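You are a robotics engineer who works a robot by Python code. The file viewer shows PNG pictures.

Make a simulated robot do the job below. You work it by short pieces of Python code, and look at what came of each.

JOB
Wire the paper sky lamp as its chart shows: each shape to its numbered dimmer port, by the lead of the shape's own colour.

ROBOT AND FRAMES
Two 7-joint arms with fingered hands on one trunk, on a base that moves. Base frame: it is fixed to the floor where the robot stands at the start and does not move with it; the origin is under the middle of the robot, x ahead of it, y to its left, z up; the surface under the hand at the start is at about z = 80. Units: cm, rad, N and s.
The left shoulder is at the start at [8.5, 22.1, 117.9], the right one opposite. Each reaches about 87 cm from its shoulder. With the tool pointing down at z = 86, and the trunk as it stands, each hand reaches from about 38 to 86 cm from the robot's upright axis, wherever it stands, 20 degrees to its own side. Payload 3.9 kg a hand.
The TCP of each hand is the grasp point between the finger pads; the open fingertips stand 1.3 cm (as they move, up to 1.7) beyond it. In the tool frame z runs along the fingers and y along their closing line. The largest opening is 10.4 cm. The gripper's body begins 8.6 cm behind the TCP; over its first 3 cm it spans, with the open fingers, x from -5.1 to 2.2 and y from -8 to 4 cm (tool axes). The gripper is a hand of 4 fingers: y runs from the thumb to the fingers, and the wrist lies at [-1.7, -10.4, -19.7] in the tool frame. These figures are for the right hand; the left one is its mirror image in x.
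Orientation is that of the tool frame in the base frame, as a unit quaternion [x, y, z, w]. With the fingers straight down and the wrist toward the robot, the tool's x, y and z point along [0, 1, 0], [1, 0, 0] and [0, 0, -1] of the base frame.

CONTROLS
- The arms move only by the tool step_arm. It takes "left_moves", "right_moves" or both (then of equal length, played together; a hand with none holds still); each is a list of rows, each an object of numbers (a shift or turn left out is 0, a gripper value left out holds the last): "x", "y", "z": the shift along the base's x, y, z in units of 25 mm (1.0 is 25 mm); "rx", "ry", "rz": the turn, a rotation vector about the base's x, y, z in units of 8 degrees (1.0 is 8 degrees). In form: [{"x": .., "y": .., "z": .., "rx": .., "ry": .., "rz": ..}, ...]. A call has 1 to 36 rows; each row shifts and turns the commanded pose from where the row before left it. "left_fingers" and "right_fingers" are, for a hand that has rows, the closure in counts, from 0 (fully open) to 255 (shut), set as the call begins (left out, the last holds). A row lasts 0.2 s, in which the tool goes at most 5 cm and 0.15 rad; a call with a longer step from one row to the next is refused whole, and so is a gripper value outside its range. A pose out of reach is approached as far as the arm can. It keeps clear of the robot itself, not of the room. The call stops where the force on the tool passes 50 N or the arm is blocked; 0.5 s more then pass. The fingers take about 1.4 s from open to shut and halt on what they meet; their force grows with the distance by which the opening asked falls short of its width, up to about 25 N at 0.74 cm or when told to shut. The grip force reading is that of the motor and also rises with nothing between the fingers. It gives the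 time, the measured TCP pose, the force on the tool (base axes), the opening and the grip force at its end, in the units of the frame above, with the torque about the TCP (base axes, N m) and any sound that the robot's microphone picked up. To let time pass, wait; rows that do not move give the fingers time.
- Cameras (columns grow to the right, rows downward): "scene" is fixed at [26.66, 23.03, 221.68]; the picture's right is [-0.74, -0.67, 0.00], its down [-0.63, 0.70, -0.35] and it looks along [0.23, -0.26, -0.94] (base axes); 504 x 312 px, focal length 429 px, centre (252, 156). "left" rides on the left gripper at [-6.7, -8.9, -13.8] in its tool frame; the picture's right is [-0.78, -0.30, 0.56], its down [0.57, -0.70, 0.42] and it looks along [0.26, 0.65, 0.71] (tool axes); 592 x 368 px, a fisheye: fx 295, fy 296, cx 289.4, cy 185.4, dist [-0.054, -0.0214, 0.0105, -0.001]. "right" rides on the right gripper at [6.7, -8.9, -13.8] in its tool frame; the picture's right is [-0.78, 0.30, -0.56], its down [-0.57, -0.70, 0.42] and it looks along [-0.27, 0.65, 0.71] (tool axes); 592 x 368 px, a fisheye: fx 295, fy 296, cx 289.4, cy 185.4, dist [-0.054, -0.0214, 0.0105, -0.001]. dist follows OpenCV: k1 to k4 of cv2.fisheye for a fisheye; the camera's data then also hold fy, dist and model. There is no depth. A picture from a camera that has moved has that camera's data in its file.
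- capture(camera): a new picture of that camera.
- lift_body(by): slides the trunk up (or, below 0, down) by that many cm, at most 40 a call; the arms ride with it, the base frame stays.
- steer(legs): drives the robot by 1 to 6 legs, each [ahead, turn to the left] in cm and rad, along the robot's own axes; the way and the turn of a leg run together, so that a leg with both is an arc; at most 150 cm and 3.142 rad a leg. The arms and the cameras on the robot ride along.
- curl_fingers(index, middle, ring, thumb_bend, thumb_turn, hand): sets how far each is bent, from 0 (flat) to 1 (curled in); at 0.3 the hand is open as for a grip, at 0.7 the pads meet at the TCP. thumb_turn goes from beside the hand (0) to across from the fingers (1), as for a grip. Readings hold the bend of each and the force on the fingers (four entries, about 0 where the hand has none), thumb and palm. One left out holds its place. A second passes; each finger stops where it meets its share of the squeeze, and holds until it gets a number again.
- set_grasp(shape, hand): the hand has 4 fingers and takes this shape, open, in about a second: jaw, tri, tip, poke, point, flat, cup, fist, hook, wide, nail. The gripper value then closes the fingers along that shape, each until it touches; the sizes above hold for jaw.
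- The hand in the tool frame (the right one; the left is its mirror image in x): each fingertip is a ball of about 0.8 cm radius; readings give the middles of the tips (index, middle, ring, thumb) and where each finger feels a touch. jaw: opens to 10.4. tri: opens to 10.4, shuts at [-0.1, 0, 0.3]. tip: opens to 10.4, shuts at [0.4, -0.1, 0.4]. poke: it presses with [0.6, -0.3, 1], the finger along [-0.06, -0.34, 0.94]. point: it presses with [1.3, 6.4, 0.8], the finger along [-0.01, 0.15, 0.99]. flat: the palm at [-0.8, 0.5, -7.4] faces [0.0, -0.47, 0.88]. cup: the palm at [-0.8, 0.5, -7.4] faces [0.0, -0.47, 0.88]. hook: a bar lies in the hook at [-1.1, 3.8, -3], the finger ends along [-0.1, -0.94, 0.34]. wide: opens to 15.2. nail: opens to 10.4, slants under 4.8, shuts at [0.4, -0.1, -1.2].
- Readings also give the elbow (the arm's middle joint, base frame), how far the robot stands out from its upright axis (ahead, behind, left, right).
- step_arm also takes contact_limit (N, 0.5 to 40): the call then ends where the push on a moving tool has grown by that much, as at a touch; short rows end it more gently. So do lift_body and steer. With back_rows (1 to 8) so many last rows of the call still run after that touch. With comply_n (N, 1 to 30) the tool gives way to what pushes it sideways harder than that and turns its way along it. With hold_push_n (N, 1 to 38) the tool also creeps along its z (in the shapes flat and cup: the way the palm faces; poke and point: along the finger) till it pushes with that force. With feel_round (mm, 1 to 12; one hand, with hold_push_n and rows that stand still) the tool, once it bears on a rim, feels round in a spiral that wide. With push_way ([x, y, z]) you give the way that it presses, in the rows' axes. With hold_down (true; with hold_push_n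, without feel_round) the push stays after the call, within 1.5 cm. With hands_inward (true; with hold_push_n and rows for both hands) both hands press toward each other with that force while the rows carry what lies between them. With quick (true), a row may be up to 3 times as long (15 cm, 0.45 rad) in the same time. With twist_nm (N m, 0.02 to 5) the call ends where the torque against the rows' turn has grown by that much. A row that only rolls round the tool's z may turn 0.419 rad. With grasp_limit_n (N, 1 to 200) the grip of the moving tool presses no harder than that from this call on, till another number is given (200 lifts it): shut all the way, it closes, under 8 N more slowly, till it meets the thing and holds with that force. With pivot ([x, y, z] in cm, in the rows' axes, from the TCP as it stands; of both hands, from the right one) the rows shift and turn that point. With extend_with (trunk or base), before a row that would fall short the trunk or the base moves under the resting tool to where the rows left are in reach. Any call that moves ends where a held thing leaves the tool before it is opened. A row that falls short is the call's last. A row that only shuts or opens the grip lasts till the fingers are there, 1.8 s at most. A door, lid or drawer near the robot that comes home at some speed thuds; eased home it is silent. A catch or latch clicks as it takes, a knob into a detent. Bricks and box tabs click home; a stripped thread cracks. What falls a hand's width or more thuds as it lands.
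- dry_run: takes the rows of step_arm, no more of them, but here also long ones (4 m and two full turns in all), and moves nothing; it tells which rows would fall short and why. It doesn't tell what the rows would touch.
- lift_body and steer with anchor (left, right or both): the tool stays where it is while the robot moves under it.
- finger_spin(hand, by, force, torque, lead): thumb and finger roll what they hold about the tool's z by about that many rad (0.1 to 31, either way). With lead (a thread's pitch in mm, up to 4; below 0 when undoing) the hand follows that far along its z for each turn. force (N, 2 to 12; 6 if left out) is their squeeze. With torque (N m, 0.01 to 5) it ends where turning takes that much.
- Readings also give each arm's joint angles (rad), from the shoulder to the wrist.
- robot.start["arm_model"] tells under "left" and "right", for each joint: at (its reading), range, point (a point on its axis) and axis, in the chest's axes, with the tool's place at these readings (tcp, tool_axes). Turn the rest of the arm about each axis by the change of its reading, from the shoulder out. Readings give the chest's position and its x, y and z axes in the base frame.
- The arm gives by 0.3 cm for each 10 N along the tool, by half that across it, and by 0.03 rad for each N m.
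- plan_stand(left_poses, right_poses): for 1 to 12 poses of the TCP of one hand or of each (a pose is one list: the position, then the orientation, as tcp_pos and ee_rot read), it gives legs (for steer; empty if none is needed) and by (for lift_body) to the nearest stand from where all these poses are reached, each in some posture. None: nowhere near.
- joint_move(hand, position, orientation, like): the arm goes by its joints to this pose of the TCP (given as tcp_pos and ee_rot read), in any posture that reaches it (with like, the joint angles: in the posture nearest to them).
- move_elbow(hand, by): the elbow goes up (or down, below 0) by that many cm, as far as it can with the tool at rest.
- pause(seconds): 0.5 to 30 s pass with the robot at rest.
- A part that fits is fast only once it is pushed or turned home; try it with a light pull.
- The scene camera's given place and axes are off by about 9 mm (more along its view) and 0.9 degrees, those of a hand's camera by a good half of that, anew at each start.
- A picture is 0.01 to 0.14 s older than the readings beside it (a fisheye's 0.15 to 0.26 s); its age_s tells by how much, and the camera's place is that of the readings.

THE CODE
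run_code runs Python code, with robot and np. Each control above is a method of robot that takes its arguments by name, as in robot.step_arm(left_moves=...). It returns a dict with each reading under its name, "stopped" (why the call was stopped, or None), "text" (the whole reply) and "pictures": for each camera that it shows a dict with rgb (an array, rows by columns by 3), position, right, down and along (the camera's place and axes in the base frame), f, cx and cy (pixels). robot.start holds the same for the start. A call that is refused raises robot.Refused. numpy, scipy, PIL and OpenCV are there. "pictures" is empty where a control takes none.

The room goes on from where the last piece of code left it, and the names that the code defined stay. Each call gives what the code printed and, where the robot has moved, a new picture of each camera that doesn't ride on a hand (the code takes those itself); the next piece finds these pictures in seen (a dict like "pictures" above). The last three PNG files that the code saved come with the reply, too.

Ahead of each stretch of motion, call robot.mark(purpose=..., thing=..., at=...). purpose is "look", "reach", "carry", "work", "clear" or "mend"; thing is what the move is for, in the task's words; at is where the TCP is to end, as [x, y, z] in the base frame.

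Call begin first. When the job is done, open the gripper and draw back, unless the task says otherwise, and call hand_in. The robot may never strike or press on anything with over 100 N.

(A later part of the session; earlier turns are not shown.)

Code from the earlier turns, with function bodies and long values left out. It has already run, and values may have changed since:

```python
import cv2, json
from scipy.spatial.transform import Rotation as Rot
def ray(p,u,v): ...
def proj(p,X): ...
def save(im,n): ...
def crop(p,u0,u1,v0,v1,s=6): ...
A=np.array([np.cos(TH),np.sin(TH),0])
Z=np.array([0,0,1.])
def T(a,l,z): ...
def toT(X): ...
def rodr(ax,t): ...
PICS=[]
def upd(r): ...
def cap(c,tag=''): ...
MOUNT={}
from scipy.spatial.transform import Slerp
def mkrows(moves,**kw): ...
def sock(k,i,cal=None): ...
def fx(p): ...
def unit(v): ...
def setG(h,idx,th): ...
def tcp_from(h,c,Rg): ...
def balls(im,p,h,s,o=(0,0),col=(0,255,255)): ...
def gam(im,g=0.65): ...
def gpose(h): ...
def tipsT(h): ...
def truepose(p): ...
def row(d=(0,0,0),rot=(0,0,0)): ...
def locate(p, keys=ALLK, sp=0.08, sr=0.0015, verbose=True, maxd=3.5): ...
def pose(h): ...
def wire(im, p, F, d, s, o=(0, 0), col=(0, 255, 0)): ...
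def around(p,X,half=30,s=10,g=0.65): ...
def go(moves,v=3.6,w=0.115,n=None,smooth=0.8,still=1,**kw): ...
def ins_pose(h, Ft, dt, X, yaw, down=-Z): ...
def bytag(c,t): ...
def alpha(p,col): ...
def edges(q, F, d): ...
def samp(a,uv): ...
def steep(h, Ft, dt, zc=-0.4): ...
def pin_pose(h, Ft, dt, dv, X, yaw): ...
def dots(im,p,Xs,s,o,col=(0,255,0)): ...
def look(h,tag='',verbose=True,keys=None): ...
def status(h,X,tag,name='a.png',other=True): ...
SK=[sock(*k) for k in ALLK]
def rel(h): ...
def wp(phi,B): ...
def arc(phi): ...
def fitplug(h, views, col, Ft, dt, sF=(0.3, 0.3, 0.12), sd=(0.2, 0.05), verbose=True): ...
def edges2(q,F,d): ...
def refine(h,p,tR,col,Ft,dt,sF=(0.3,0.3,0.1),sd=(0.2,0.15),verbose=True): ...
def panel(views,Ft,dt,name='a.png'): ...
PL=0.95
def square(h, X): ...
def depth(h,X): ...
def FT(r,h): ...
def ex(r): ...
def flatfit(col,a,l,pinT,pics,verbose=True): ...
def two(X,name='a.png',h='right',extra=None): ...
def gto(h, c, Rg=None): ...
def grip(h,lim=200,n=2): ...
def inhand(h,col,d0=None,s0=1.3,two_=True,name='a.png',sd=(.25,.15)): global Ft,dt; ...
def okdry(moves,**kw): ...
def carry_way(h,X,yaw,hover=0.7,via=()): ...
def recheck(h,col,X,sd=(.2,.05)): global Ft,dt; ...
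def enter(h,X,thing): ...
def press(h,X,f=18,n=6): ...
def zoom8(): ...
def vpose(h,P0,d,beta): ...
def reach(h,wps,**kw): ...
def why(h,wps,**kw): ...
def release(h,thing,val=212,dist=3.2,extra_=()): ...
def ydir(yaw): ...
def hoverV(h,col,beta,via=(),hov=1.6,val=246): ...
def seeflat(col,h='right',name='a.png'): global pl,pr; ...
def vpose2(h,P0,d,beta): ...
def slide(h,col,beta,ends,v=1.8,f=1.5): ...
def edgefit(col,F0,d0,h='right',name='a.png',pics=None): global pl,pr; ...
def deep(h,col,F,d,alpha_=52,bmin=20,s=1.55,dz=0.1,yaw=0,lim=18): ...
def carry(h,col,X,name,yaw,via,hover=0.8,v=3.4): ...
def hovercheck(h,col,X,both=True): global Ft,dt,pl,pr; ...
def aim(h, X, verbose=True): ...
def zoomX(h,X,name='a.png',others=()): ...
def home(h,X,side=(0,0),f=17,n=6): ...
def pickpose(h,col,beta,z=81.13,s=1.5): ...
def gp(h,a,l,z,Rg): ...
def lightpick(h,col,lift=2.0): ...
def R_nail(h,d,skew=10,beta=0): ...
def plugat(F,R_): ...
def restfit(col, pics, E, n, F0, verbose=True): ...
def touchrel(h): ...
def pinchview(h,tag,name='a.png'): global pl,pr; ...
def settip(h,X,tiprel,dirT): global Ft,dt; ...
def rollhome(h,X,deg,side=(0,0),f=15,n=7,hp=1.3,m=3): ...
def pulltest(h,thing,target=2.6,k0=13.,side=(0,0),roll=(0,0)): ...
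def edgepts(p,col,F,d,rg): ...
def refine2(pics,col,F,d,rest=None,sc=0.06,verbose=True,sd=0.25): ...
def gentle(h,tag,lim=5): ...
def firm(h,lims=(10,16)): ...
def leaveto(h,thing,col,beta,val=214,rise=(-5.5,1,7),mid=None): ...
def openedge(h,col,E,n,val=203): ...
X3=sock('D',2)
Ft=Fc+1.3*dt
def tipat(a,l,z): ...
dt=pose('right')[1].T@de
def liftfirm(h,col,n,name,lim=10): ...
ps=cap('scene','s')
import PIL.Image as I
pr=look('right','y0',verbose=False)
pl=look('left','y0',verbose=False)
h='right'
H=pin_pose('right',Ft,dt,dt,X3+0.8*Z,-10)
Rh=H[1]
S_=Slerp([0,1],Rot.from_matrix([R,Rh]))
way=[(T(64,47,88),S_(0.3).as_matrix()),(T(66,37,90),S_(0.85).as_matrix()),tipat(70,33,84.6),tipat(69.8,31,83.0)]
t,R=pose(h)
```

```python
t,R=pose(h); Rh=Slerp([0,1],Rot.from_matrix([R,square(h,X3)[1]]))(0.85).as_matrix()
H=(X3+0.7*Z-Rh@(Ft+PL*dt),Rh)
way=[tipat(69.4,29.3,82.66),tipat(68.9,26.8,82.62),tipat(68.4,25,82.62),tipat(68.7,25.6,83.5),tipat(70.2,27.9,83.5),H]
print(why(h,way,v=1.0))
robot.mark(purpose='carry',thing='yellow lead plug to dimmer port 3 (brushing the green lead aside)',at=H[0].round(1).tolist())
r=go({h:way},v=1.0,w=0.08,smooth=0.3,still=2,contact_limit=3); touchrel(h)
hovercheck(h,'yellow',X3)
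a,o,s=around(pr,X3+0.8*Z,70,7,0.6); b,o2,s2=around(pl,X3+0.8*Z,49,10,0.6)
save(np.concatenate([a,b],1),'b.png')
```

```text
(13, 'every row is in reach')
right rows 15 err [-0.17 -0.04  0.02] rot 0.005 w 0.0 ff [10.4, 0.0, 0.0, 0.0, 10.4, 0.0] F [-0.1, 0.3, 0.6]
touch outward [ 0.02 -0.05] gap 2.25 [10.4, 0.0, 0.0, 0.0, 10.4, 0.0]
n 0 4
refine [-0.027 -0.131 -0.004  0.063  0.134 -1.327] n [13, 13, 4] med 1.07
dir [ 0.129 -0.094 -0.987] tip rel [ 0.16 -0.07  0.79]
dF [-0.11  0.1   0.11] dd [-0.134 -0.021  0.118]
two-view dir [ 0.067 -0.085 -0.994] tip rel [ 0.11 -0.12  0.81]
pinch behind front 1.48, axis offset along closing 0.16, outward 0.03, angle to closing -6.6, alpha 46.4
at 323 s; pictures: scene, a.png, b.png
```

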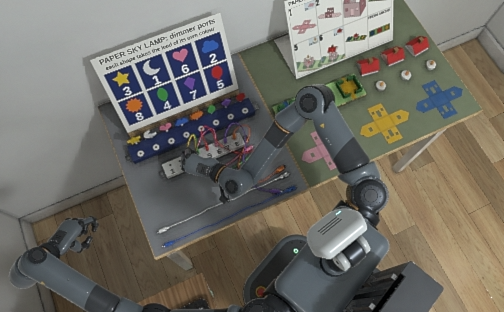

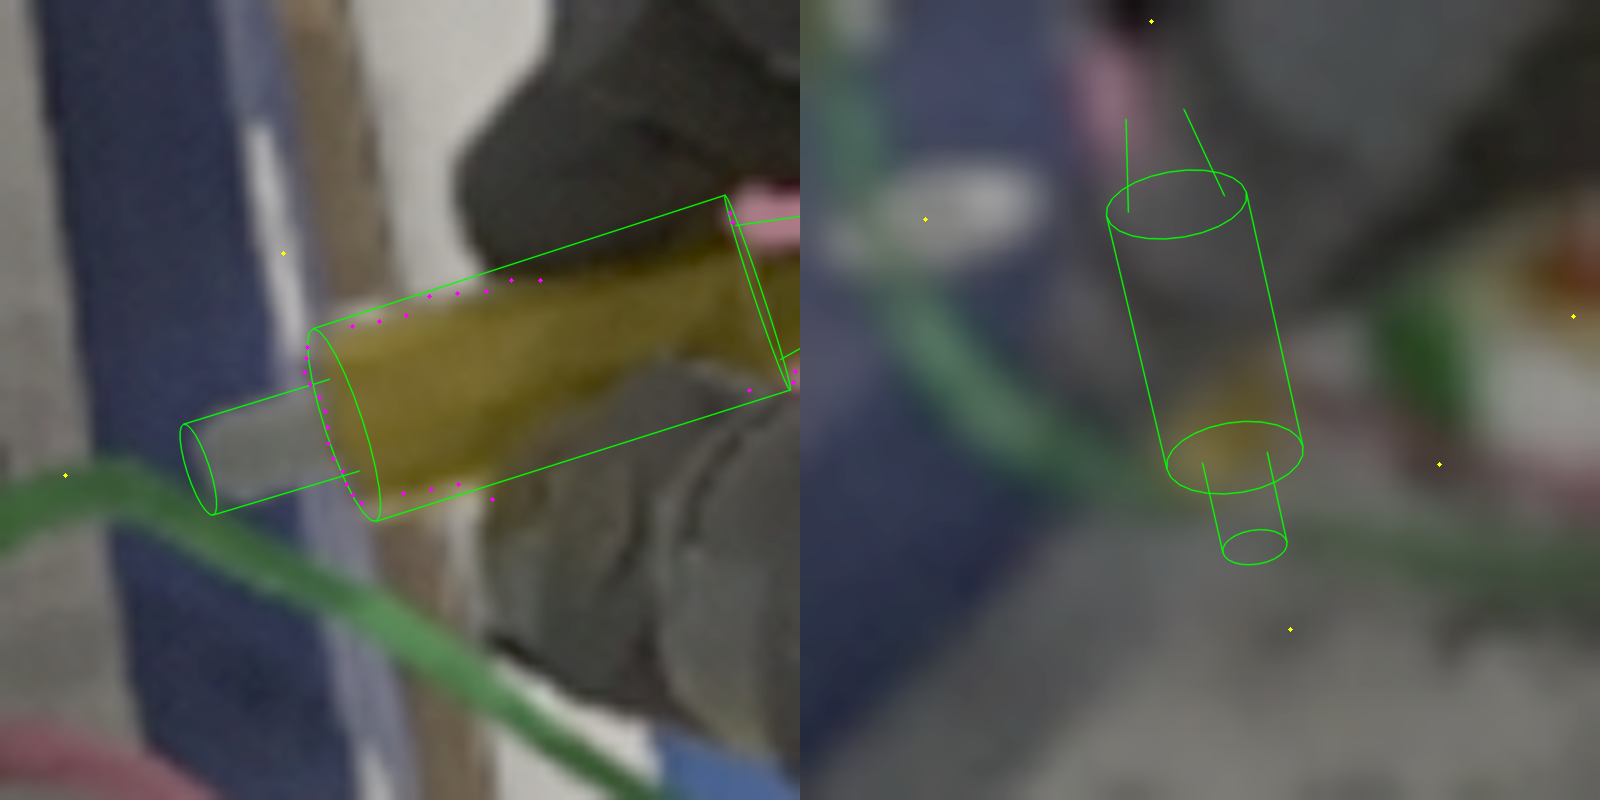

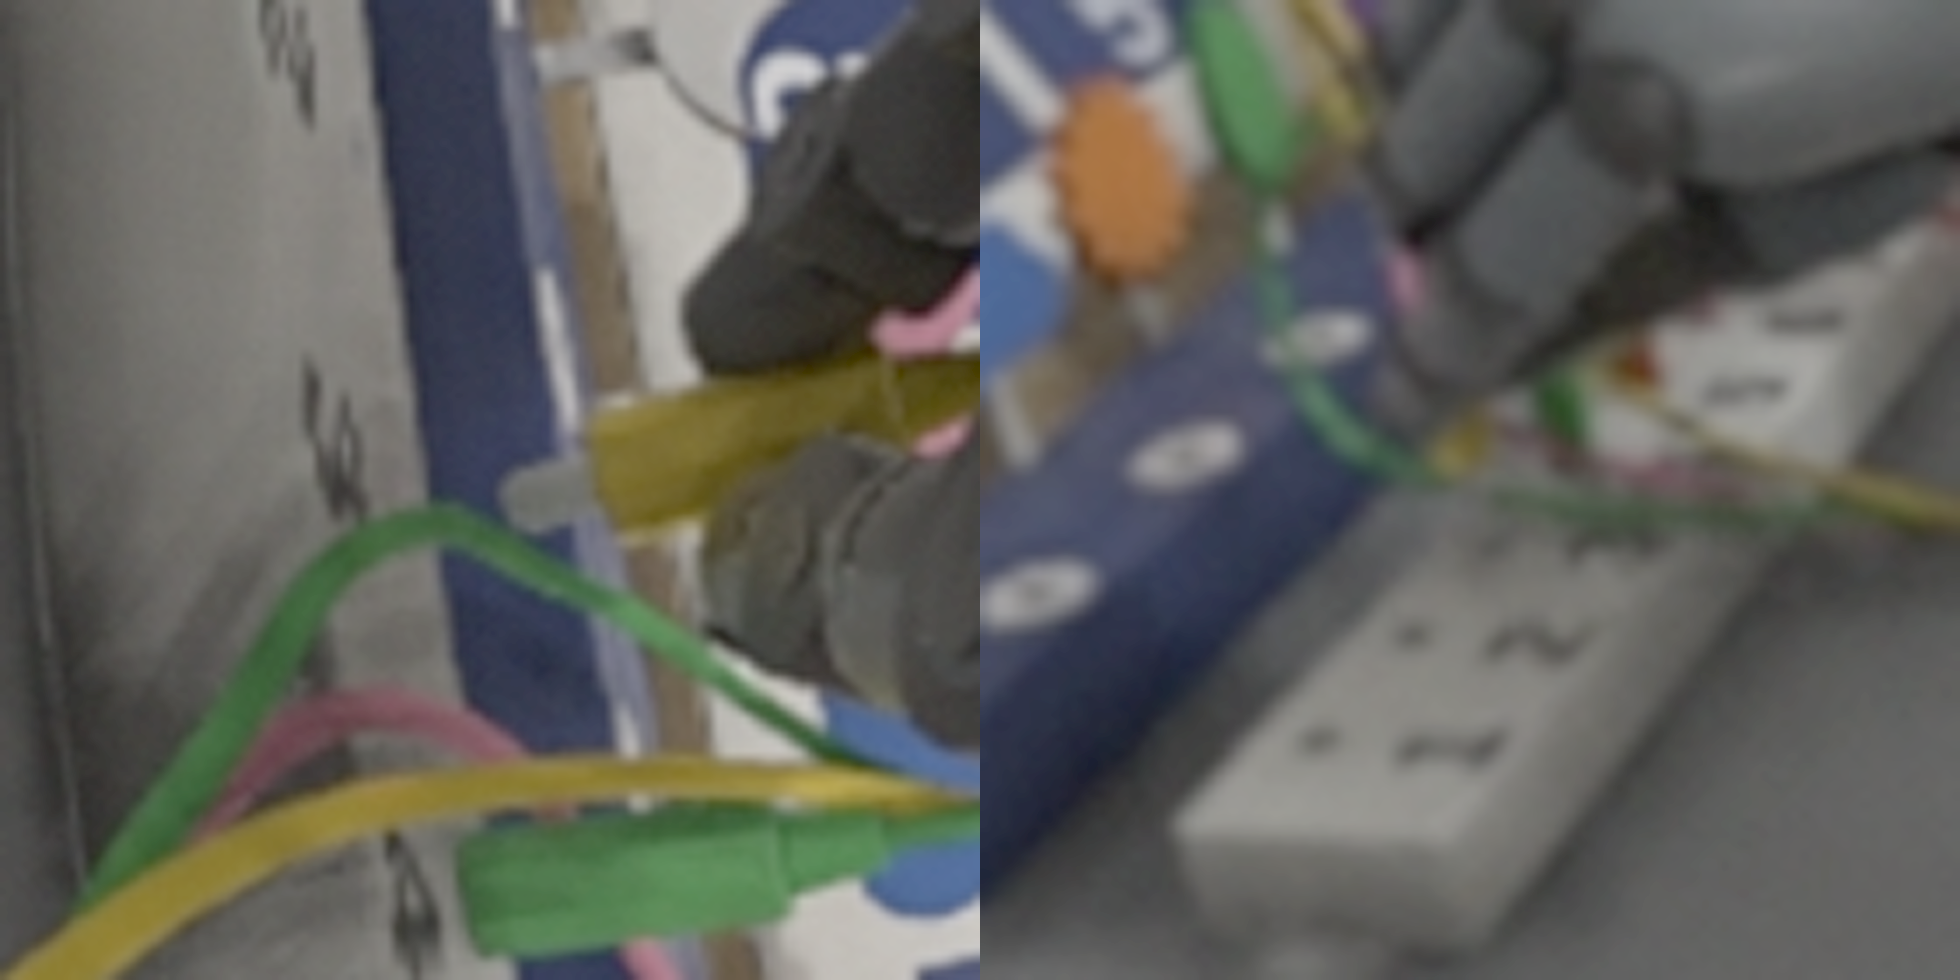

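```python
a,o,s=around(pr,X3+0.8*Z,70,7,0.6); b,o2,s2=around(pl,X3+0.8*Z,49,10,0.6)
P1=np.array([(100,880),(160,800),(220,725),(280,630),(330,570),(390,532),(445,522),(500,548),(600,597),(700,665),(800,740)],float)
P2=np.array([(1262,260),(1280,340),(1305,395),(1345,440),(1400,468),(1450,482),(1500,495),(1580,508),(1680,517),(1780,512)],float)-[980,0]
from scipy.interpolate import interp1d
u1=(P1+.5)/s-.5+o; u2=(P2+.5)/s2-.5+o2
u2d=interp1d(np.arange(len(u2)),u2,axis=0,kind='cubic')(np.linspace(0,len(u2)-1,300))
q1,q2=fx(pr),fx(pl); print(toT(q1['position']).round(1),toT(q2['position']).round(1))
for u in u1:
    d=ray(q1,*u); ss=np.linspace(11,24,600); X=q1['position']+ss[:,None]*d; uv=proj(q2,X)
    D=np.linalg.norm(uv[:,None]-u2d[None],axis=2).min(1); js=[j for j in range(1,599) if D[j]<=D[j-1] and D[j]<D[j+1] and D[j]<0.8]
    print([ (toT(X[j]-X3).round(2).tolist(),round(D[j],1)) for j in js[::max(1,len(js)//3)]][:4], 'min %.1f'%D.min(), toT(X[D.argmin()]-X3).round(2))
```

```text
[53.8 25.  85.6] [ 46.1  69.5 103.7]
[] min 4.7 [-4.4  -3.03 -1.69]
[] min 3.0 [-4.57 -2.55 -1.11]
[] min 1.2 [-4.73 -2.12 -0.57]
[([-4.9, -1.59, -0.03], np.float64(0.3)), ([-4.73, -1.57, -0.08], np.float64(0.1)), ([-4.57, -1.54, -0.12], np.float64(0.0)), ([-4.36, -1.51, -0.17], np.float64(0.3))] min 0.0 [-4.63 -1.55 -0.1 ]
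[([-3.8, -1.06, 0.1], np.float64(0.2)), ([-3.74, -1.05, 0.08], np.float64(0.2)), ([-3.7, -1.04, 0.07], np.float64(0.1)), ([-3.63, -1.03, 0.06], np.float64(0.0))] min 0.0 [-3.63 -1.03  0.06]
[([-2.59, -0.63, 0.32], np.float64(0.0)), ([-2.53, -0.62, 0.3], np.float64(0.1))] min 0.0 [-2.59 -0.63  0.32]
[([-1.54, -0.42, 0.56], np.float64(0.1)), ([-1.49, -0.41, 0.55], np.float64(0.0)), ([-1.43, -0.4, 0.54], np.float64(0.1))] min 0.0 [-1.49 -0.41  0.55]
[([-0.16, -0.45, 0.76], np.float64(0.0))] min 0.0 [-0.16 -0.45  0.76]
[([2.11, -0.68, 1.31], np.float64(0.0))] min 0.0 [ 2.11 -0.68  1.31]
[([3.67, -1.34, 2.03], np.float64(0.1))] min 0.1 [ 3.67 -1.34  2.03]
[([4.6, -2.24, 2.85], np.float64(0.0))] min 0.0 [ 4.6  -2.24  2.85]
at 323 s; pictures: none, as the robot has not moved
```

```python
L_=[p for p in PICS[-12:] if p['cam']=='right']
print([p['tag'] for p in L_])
L3=[[p for p in L_ if p['tag']=='y0'][-1]]+[p for p in L_ if p['tag']=='yellowh'][-2:]
u,v=proj(fx(pr),pose(h)[0]+pose(h)[1]@(Ft-0.6*dt)); u0,v0=int(u-36),int(v-24)
ims=[]
for p in L3:
    im=gam(crop(p,u0,u0+72,v0,v0+48,12),0.55).copy()
    for x in range(0,72*12,96): cv2.line(im,(x,0),(x,575),(0,255,255),1)
    for y in range(0,48*12,96): cv2.line(im,(0,y),(863,y),(0,255,255),1)
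    ims.append(im)
X2=sock('D',1); a,o,s=around(pr,X2,24,12,0.6); a=dots(a,pr,SK,s,o,(255,255,0)); a=np.pad(a,((0,0),(0,288),(0,0)))
save(np.concatenate([np.concatenate(ims[:2],1),np.concatenate([ims[2],a],1)],0),'a.png')
```

```text
['yg3', 'yg4', 'y0', 'yellowh', 'yellowh']
at 323 s; pictures: a.png
```

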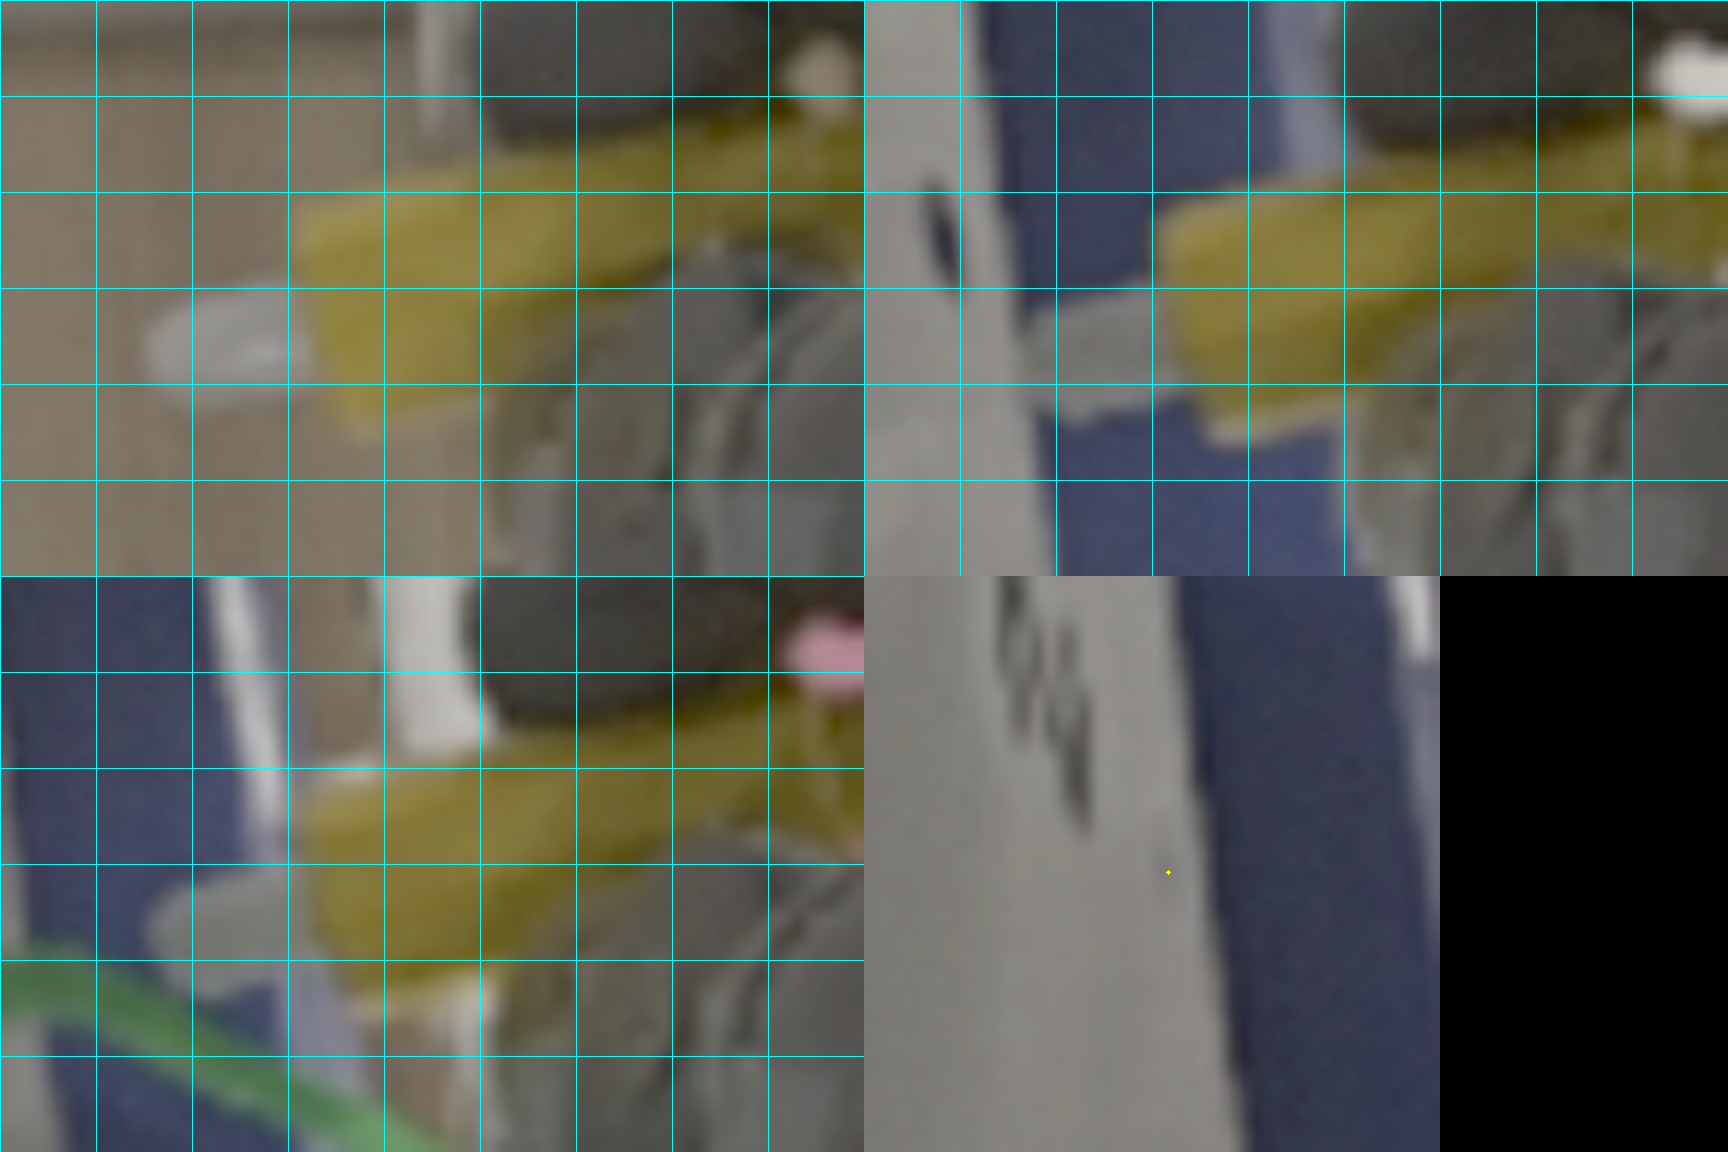

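```python
Ls=[p for p in PICS[-14:] if p['tag'] in('y0','yellowh')]
prs=[(Ls[i],Ls[i+1]) for i in range(0,len(Ls),2)]; print([(a['cam'],b['cam'],a['tag']) for a,b in prs])
t,R=pose(h)
res=[]
for a,b in prs:
    F0=np.array([1.11637646,-0.7766434,1.43160382]); d0=np.array([0.60442974,-0.39511778,0.69177064])
    F2,d2=fitplug(h,[(a,a['est']),(b,a['est'])],'yellow',F0,d0,sF=(.2,.2,.15),sd=(.1,.15),verbose=False)
    print(toT(t+R@(F2+PL*d2)-X3).round(2),toT(R@d2).round(3)); res.append((F2,d2))
V=[(p,a['est']) for a,b in prs for p in (a,b)]
F2,d2=fitplug(h,V,'yellow',F0,d0,sF=(.2,.2,.15),sd=(.1,.15),verbose=False)
print('joint',toT(t+R@(F2+PL*d2)-X3).round(2),toT(R@d2).round(3)); Ft,dt=F2,d2; rel(h)
panel([(p,prs[i][0]['est']) for i in (0,2) for p in prs[i]],Ft,dt)
```

```text
[('right', 'left', 'y0'), ('right', 'left', 'yellowh'), ('right', 'left', 'yellowh')]
[0.12 0.11 0.81] [ 0.153  0.022 -0.988]
[0.07 0.04 0.81] [ 0.083  0.001 -0.997]
[ 0.1  -0.07  0.82] [ 0.068 -0.051 -0.996]
joint [ 0.04 -0.03  0.81] [ 0.067 -0.036 -0.997]
pinch behind front 1.46, axis offset along closing 0.07, outward 0.08, angle to closing -3.8, alpha 50.2
at 323 s; pictures: a.png
```

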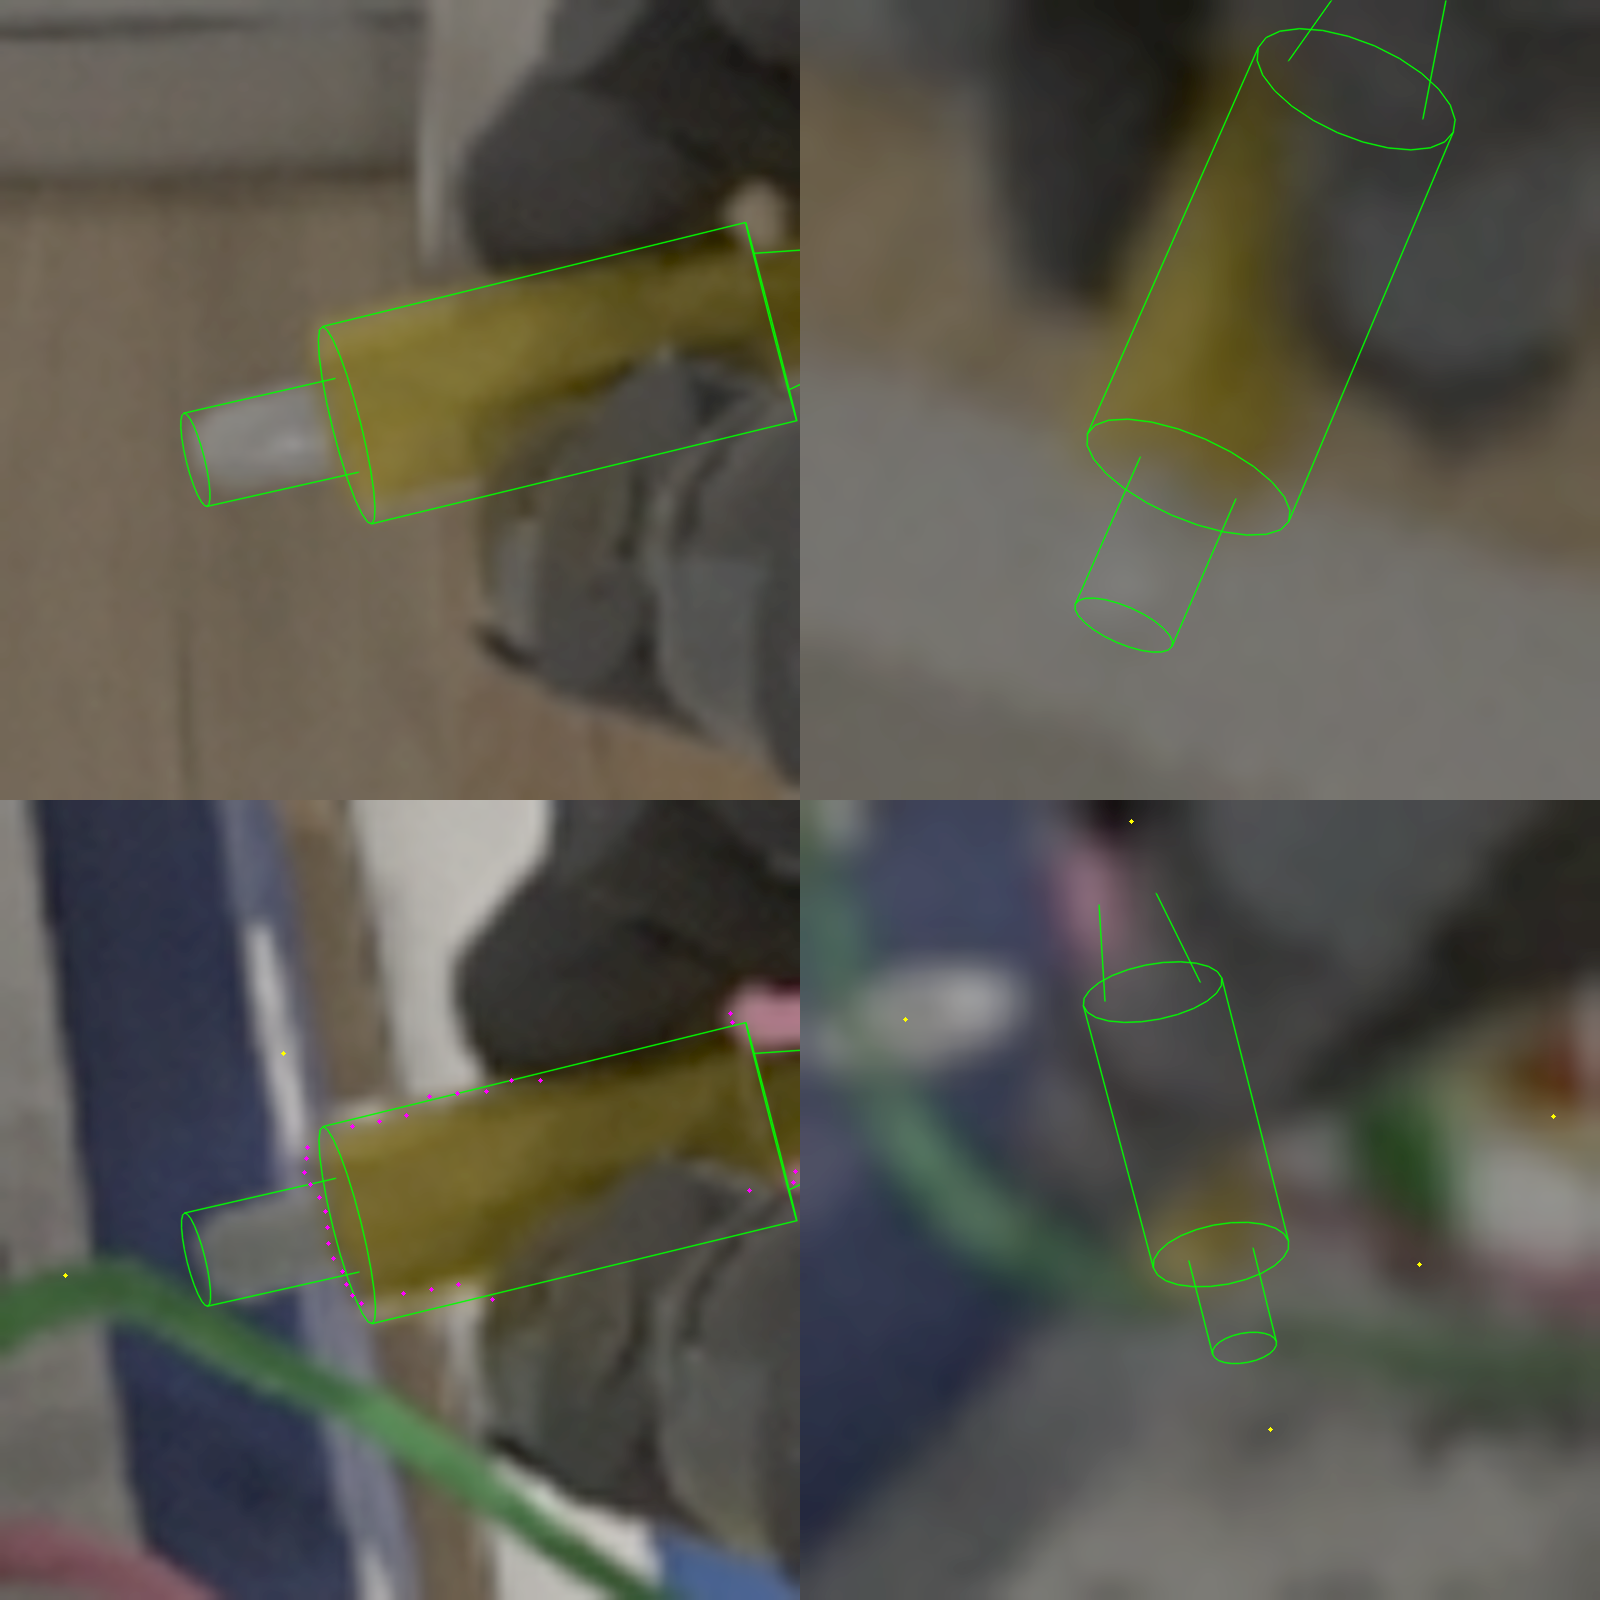

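```python
Rsq=square(h,X3)[1]; Rl=rodr(A,np.radians(-15))@Rsq
def ballat(X,R_): return X-R_@(Ft+(PL-0.23)*dt),R_
way=[ballat(X3+T(0,0.1,0.75),Rl),ballat(X3+T(0,0.02,0.42),Rl)]
robot.mark(purpose='work',thing='yellow lead plug into dimmer port 3',at=square(h,X3-0.85*Z)[0].round(1).tolist())
a=mkrows({h:way},v=0.4,w=0.07,smooth=0.3)[h+'_moves']
r=upd(robot.step_arm(right_moves=a+[row(T(0,0,-0.17))]*3+[row()]*2,contact_limit=3,right_fingers=255,grasp_limit_n=12))
print(depth(h,X3),FT(r,h),ex(r)); touchrel(h)
pr=look('right','ye',verbose=False); pl=look('left','ye',verbose=False)
a,o,s=around(pr,X3+0.8*Z,45,11,0.6); b,o2,s2=around(pl,X3+0.8*Z,33,15,0.6)
save(np.concatenate([dots(a,pr,SK,s,o,(255,255,0)),dots(b,pl,SK,s2,o2,(255,255,0))],1),'a.png')
```

```text
[ 0.05  0.11 -0.24] ('F', [-0.5, 1.4, 2.0], 'mean', [-0.7, 0.8, 2.0]) []
touch outward [-0.01 -0.08] gap 2.25 [13.4, 0.0, 0.1, 0.0, 13.0, 0.0]
at 325 s; pictures: scene, a.png
```

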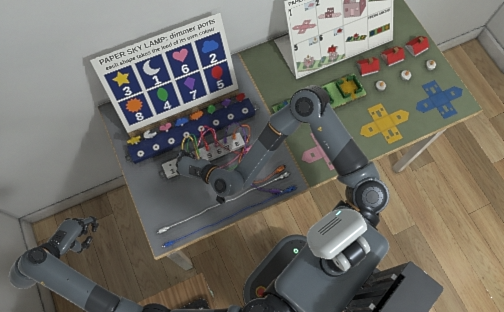

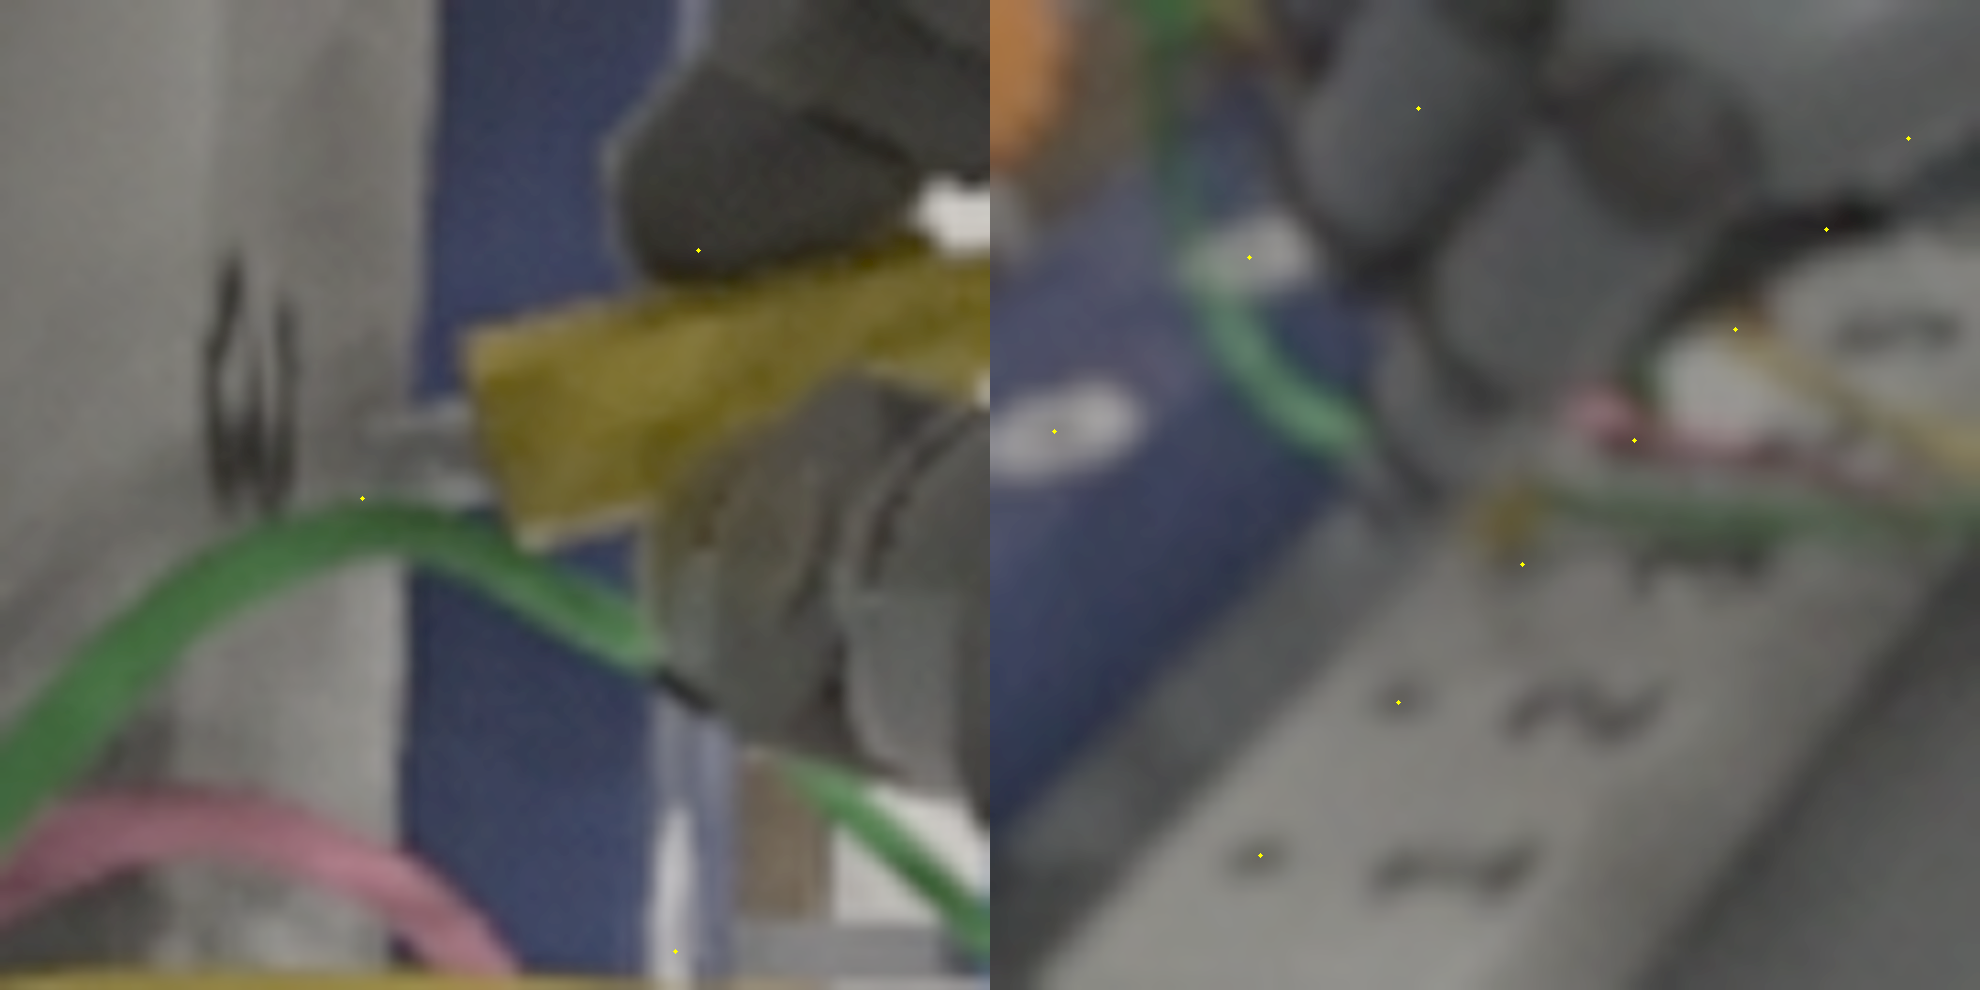

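```python
r=rollhome(h,X3,(5,0),side=(0,0.03),f=5,n=5,hp=0.0,m=3); touchrel(h)
def look2(X,tag):
    global pr,pl
    pr=look('right',tag,verbose=False); pl=look('left',tag,verbose=False); own,oth=(pr,pl) if h=='right' else (pl,pr)
    a,o,s=around(own,X+0.8*Z,45,11,0.6); b,o2,s2=around(oth,X+0.8*Z,33,15,0.6)
    save(np.concatenate([dots(a,own,SK,s,o,(255,255,0)),dots(b,oth,SK,s2,o2,(255,255,0))],1),'a.png')
look2(X3,'ye2')
```

```text
roll [-0.    0.1  -0.45] ('F', [0.1, 0.1, 4.3], 'mean', [-1.2, 0.2, 3.6]) [13.6, 0.0, 0.0, 0.1, 14.4, 0.1] []
touch outward [ 0.04 -0.08] gap 2.25 [13.6, 0.0, 0.0, 0.1, 14.4, 0.1]
at 326 s; pictures: scene, a.png
```

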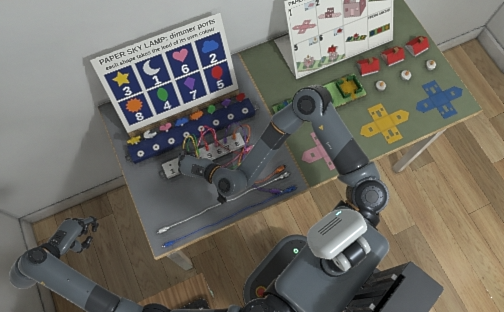

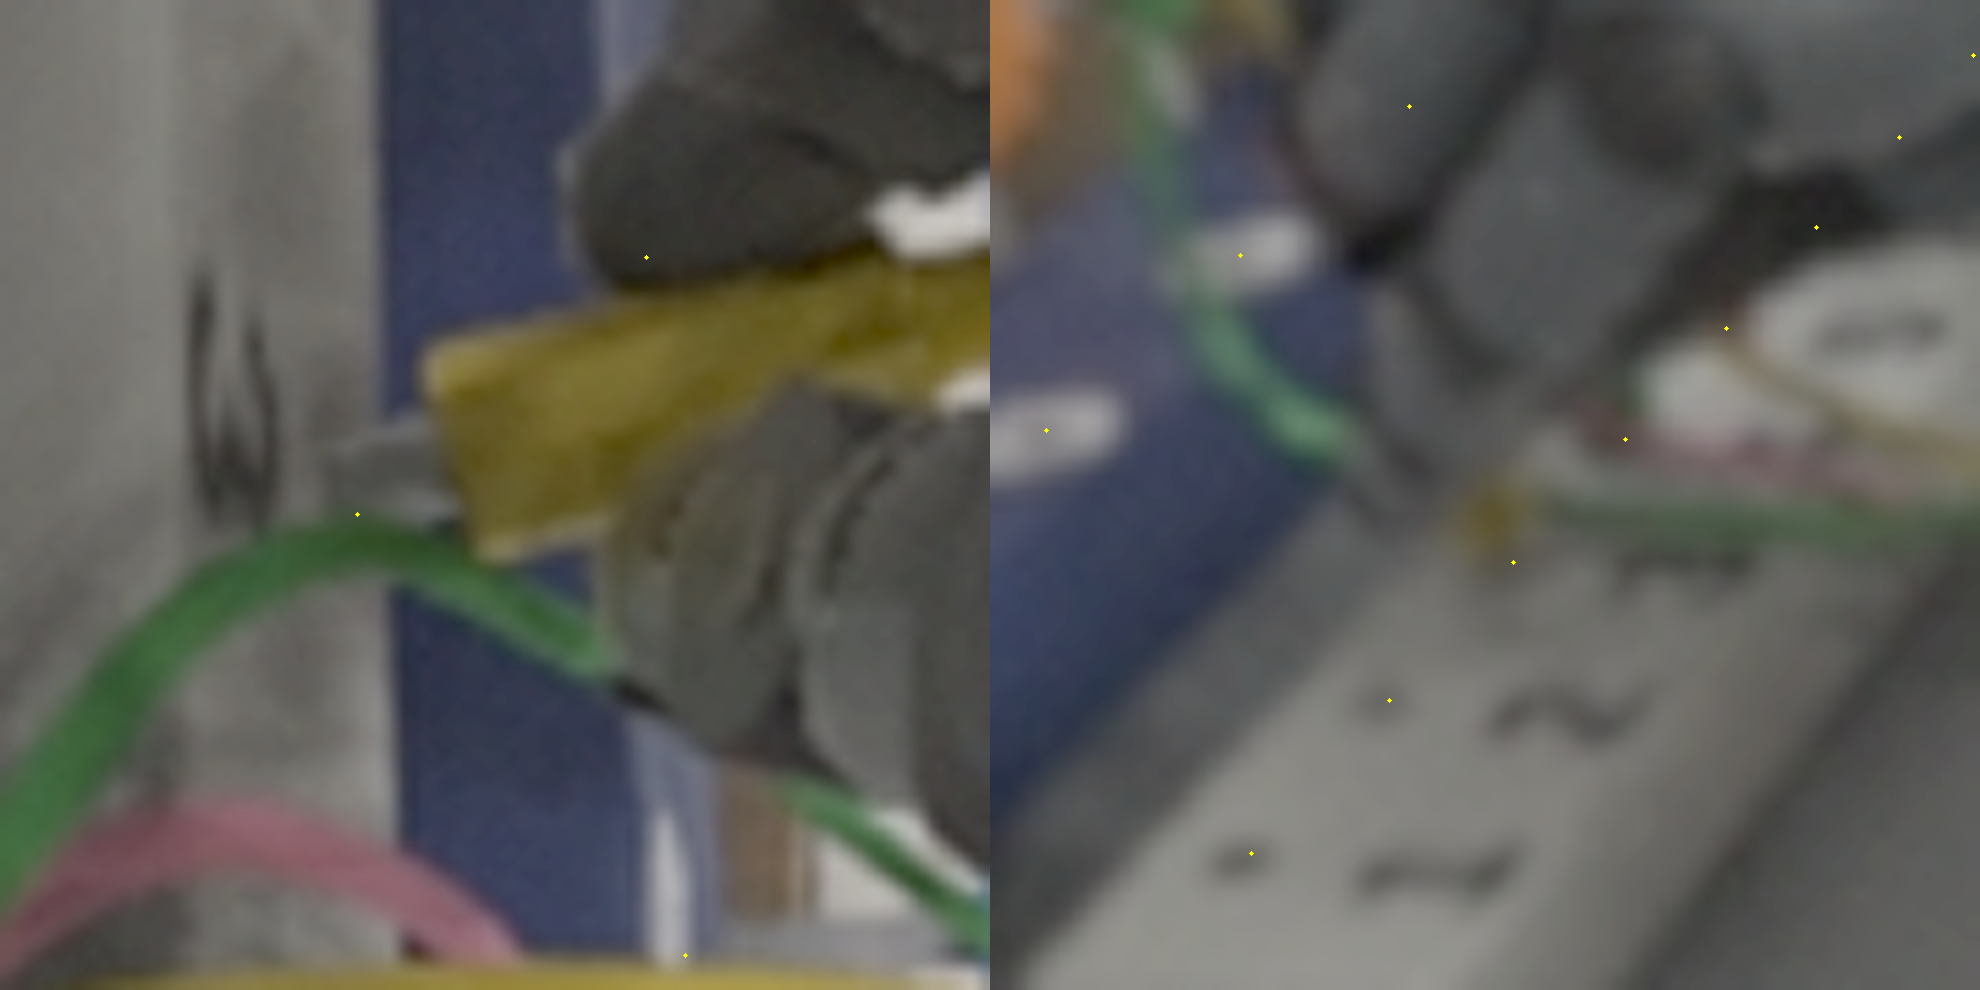

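```python
r=rollhome(h,X3,(11,0),side=(0,0.0),f=6,n=6,hp=0.0,m=4); touchrel(h)
look2(X3,'ye3')
```

```text
roll [ 0.05  0.12 -0.61] ('F', [-1.7, -1.8, 4.9], 'mean', [-1.0, -0.3, 5.1]) [13.9, 0.0, 0.0, 0.0, 14.9, 0.0] []
touch outward [ 0.02 -0.1 ] gap 2.13 [13.9, 0.0, 0.0, 0.0, 14.9, 0.0]
at 328 s; pictures: scene, a.png
```

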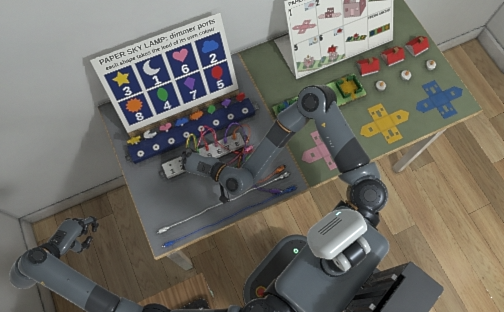

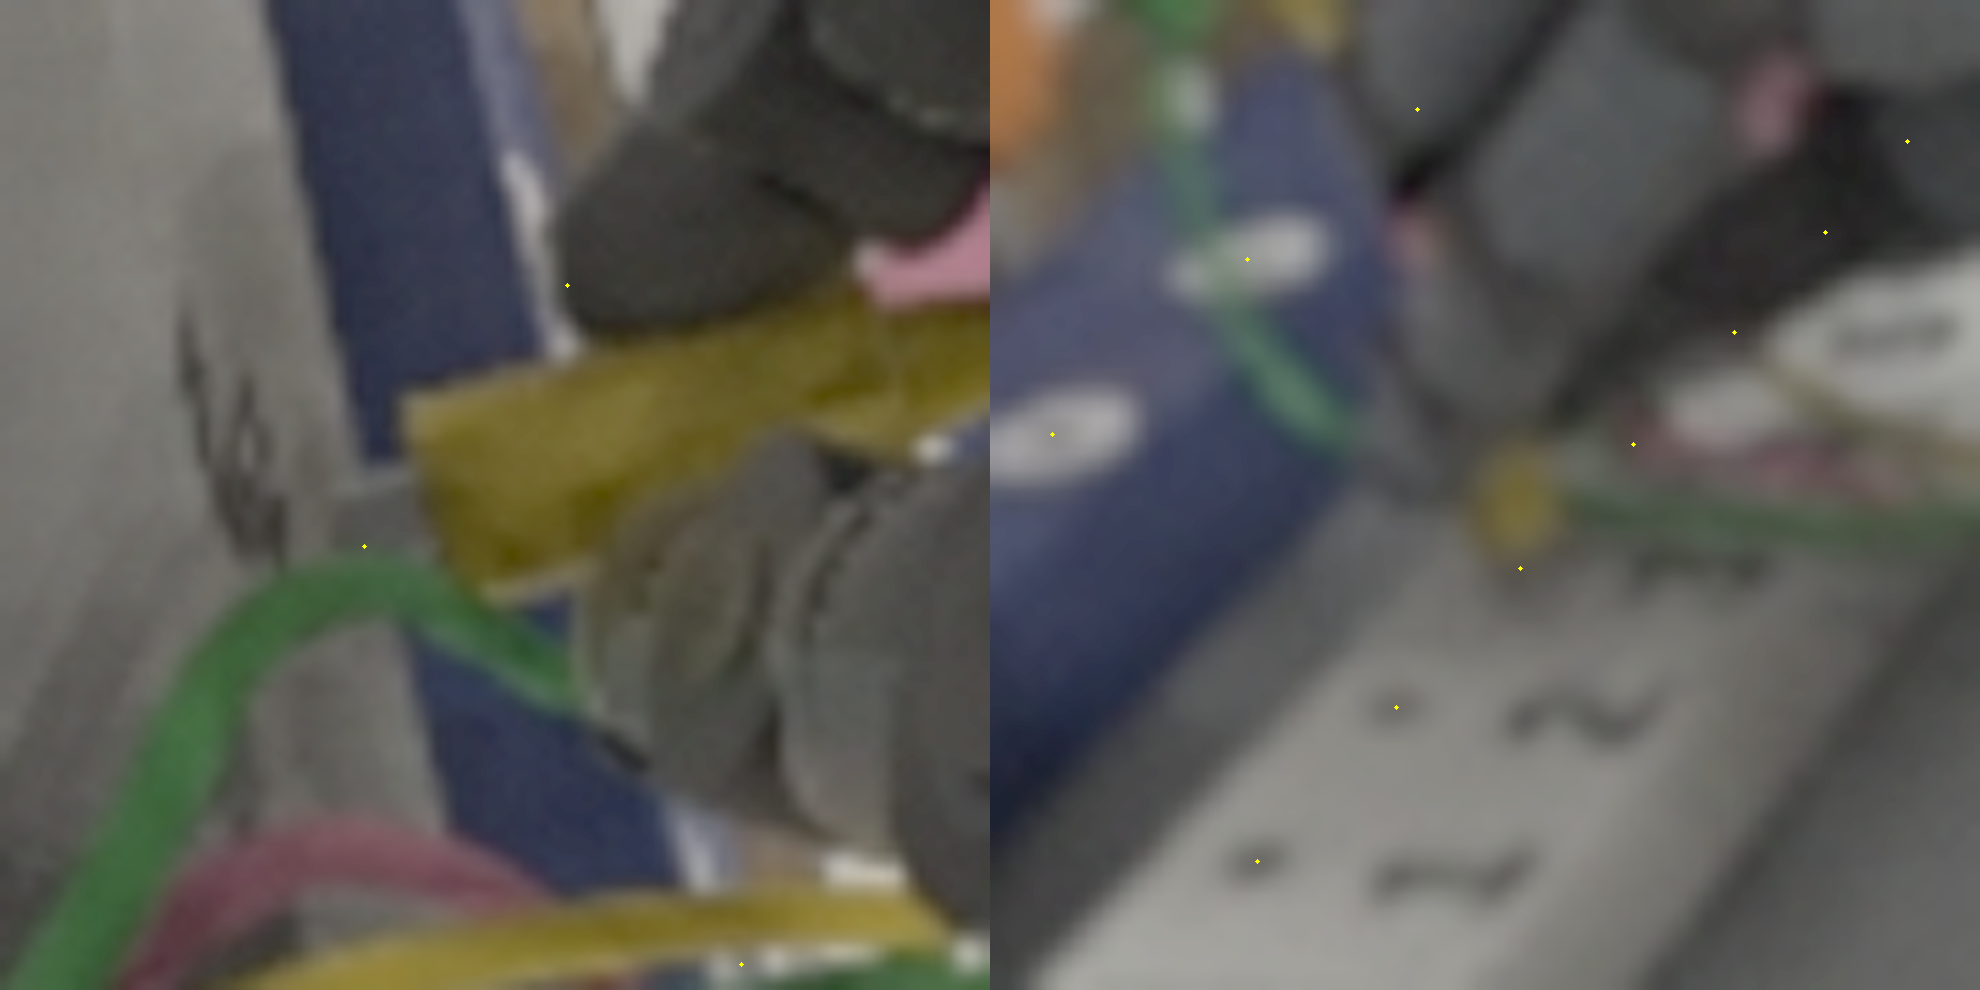

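```python
r=rollhome(h,X3,(2,0),side=(-0.03,-0.03),f=14,n=7,hp=1.0,m=3); touchrel(h)
look2(X3,'ye4')
```

```text
roll [-0.1   0.24 -1.19] ('F', [-0.5, 0.3, 7.1], 'mean', [-0.6, -0.5, 10.5]) [12.8, 0.1, 0.1, 0.1, 12.9, 0.0] ['heard: snap']
touch outward [0.1  0.08] gap 2.14 [12.8, 0.1, 0.1, 0.1, 12.9, 0.0]
at 330 s; pictures: scene, a.png
```

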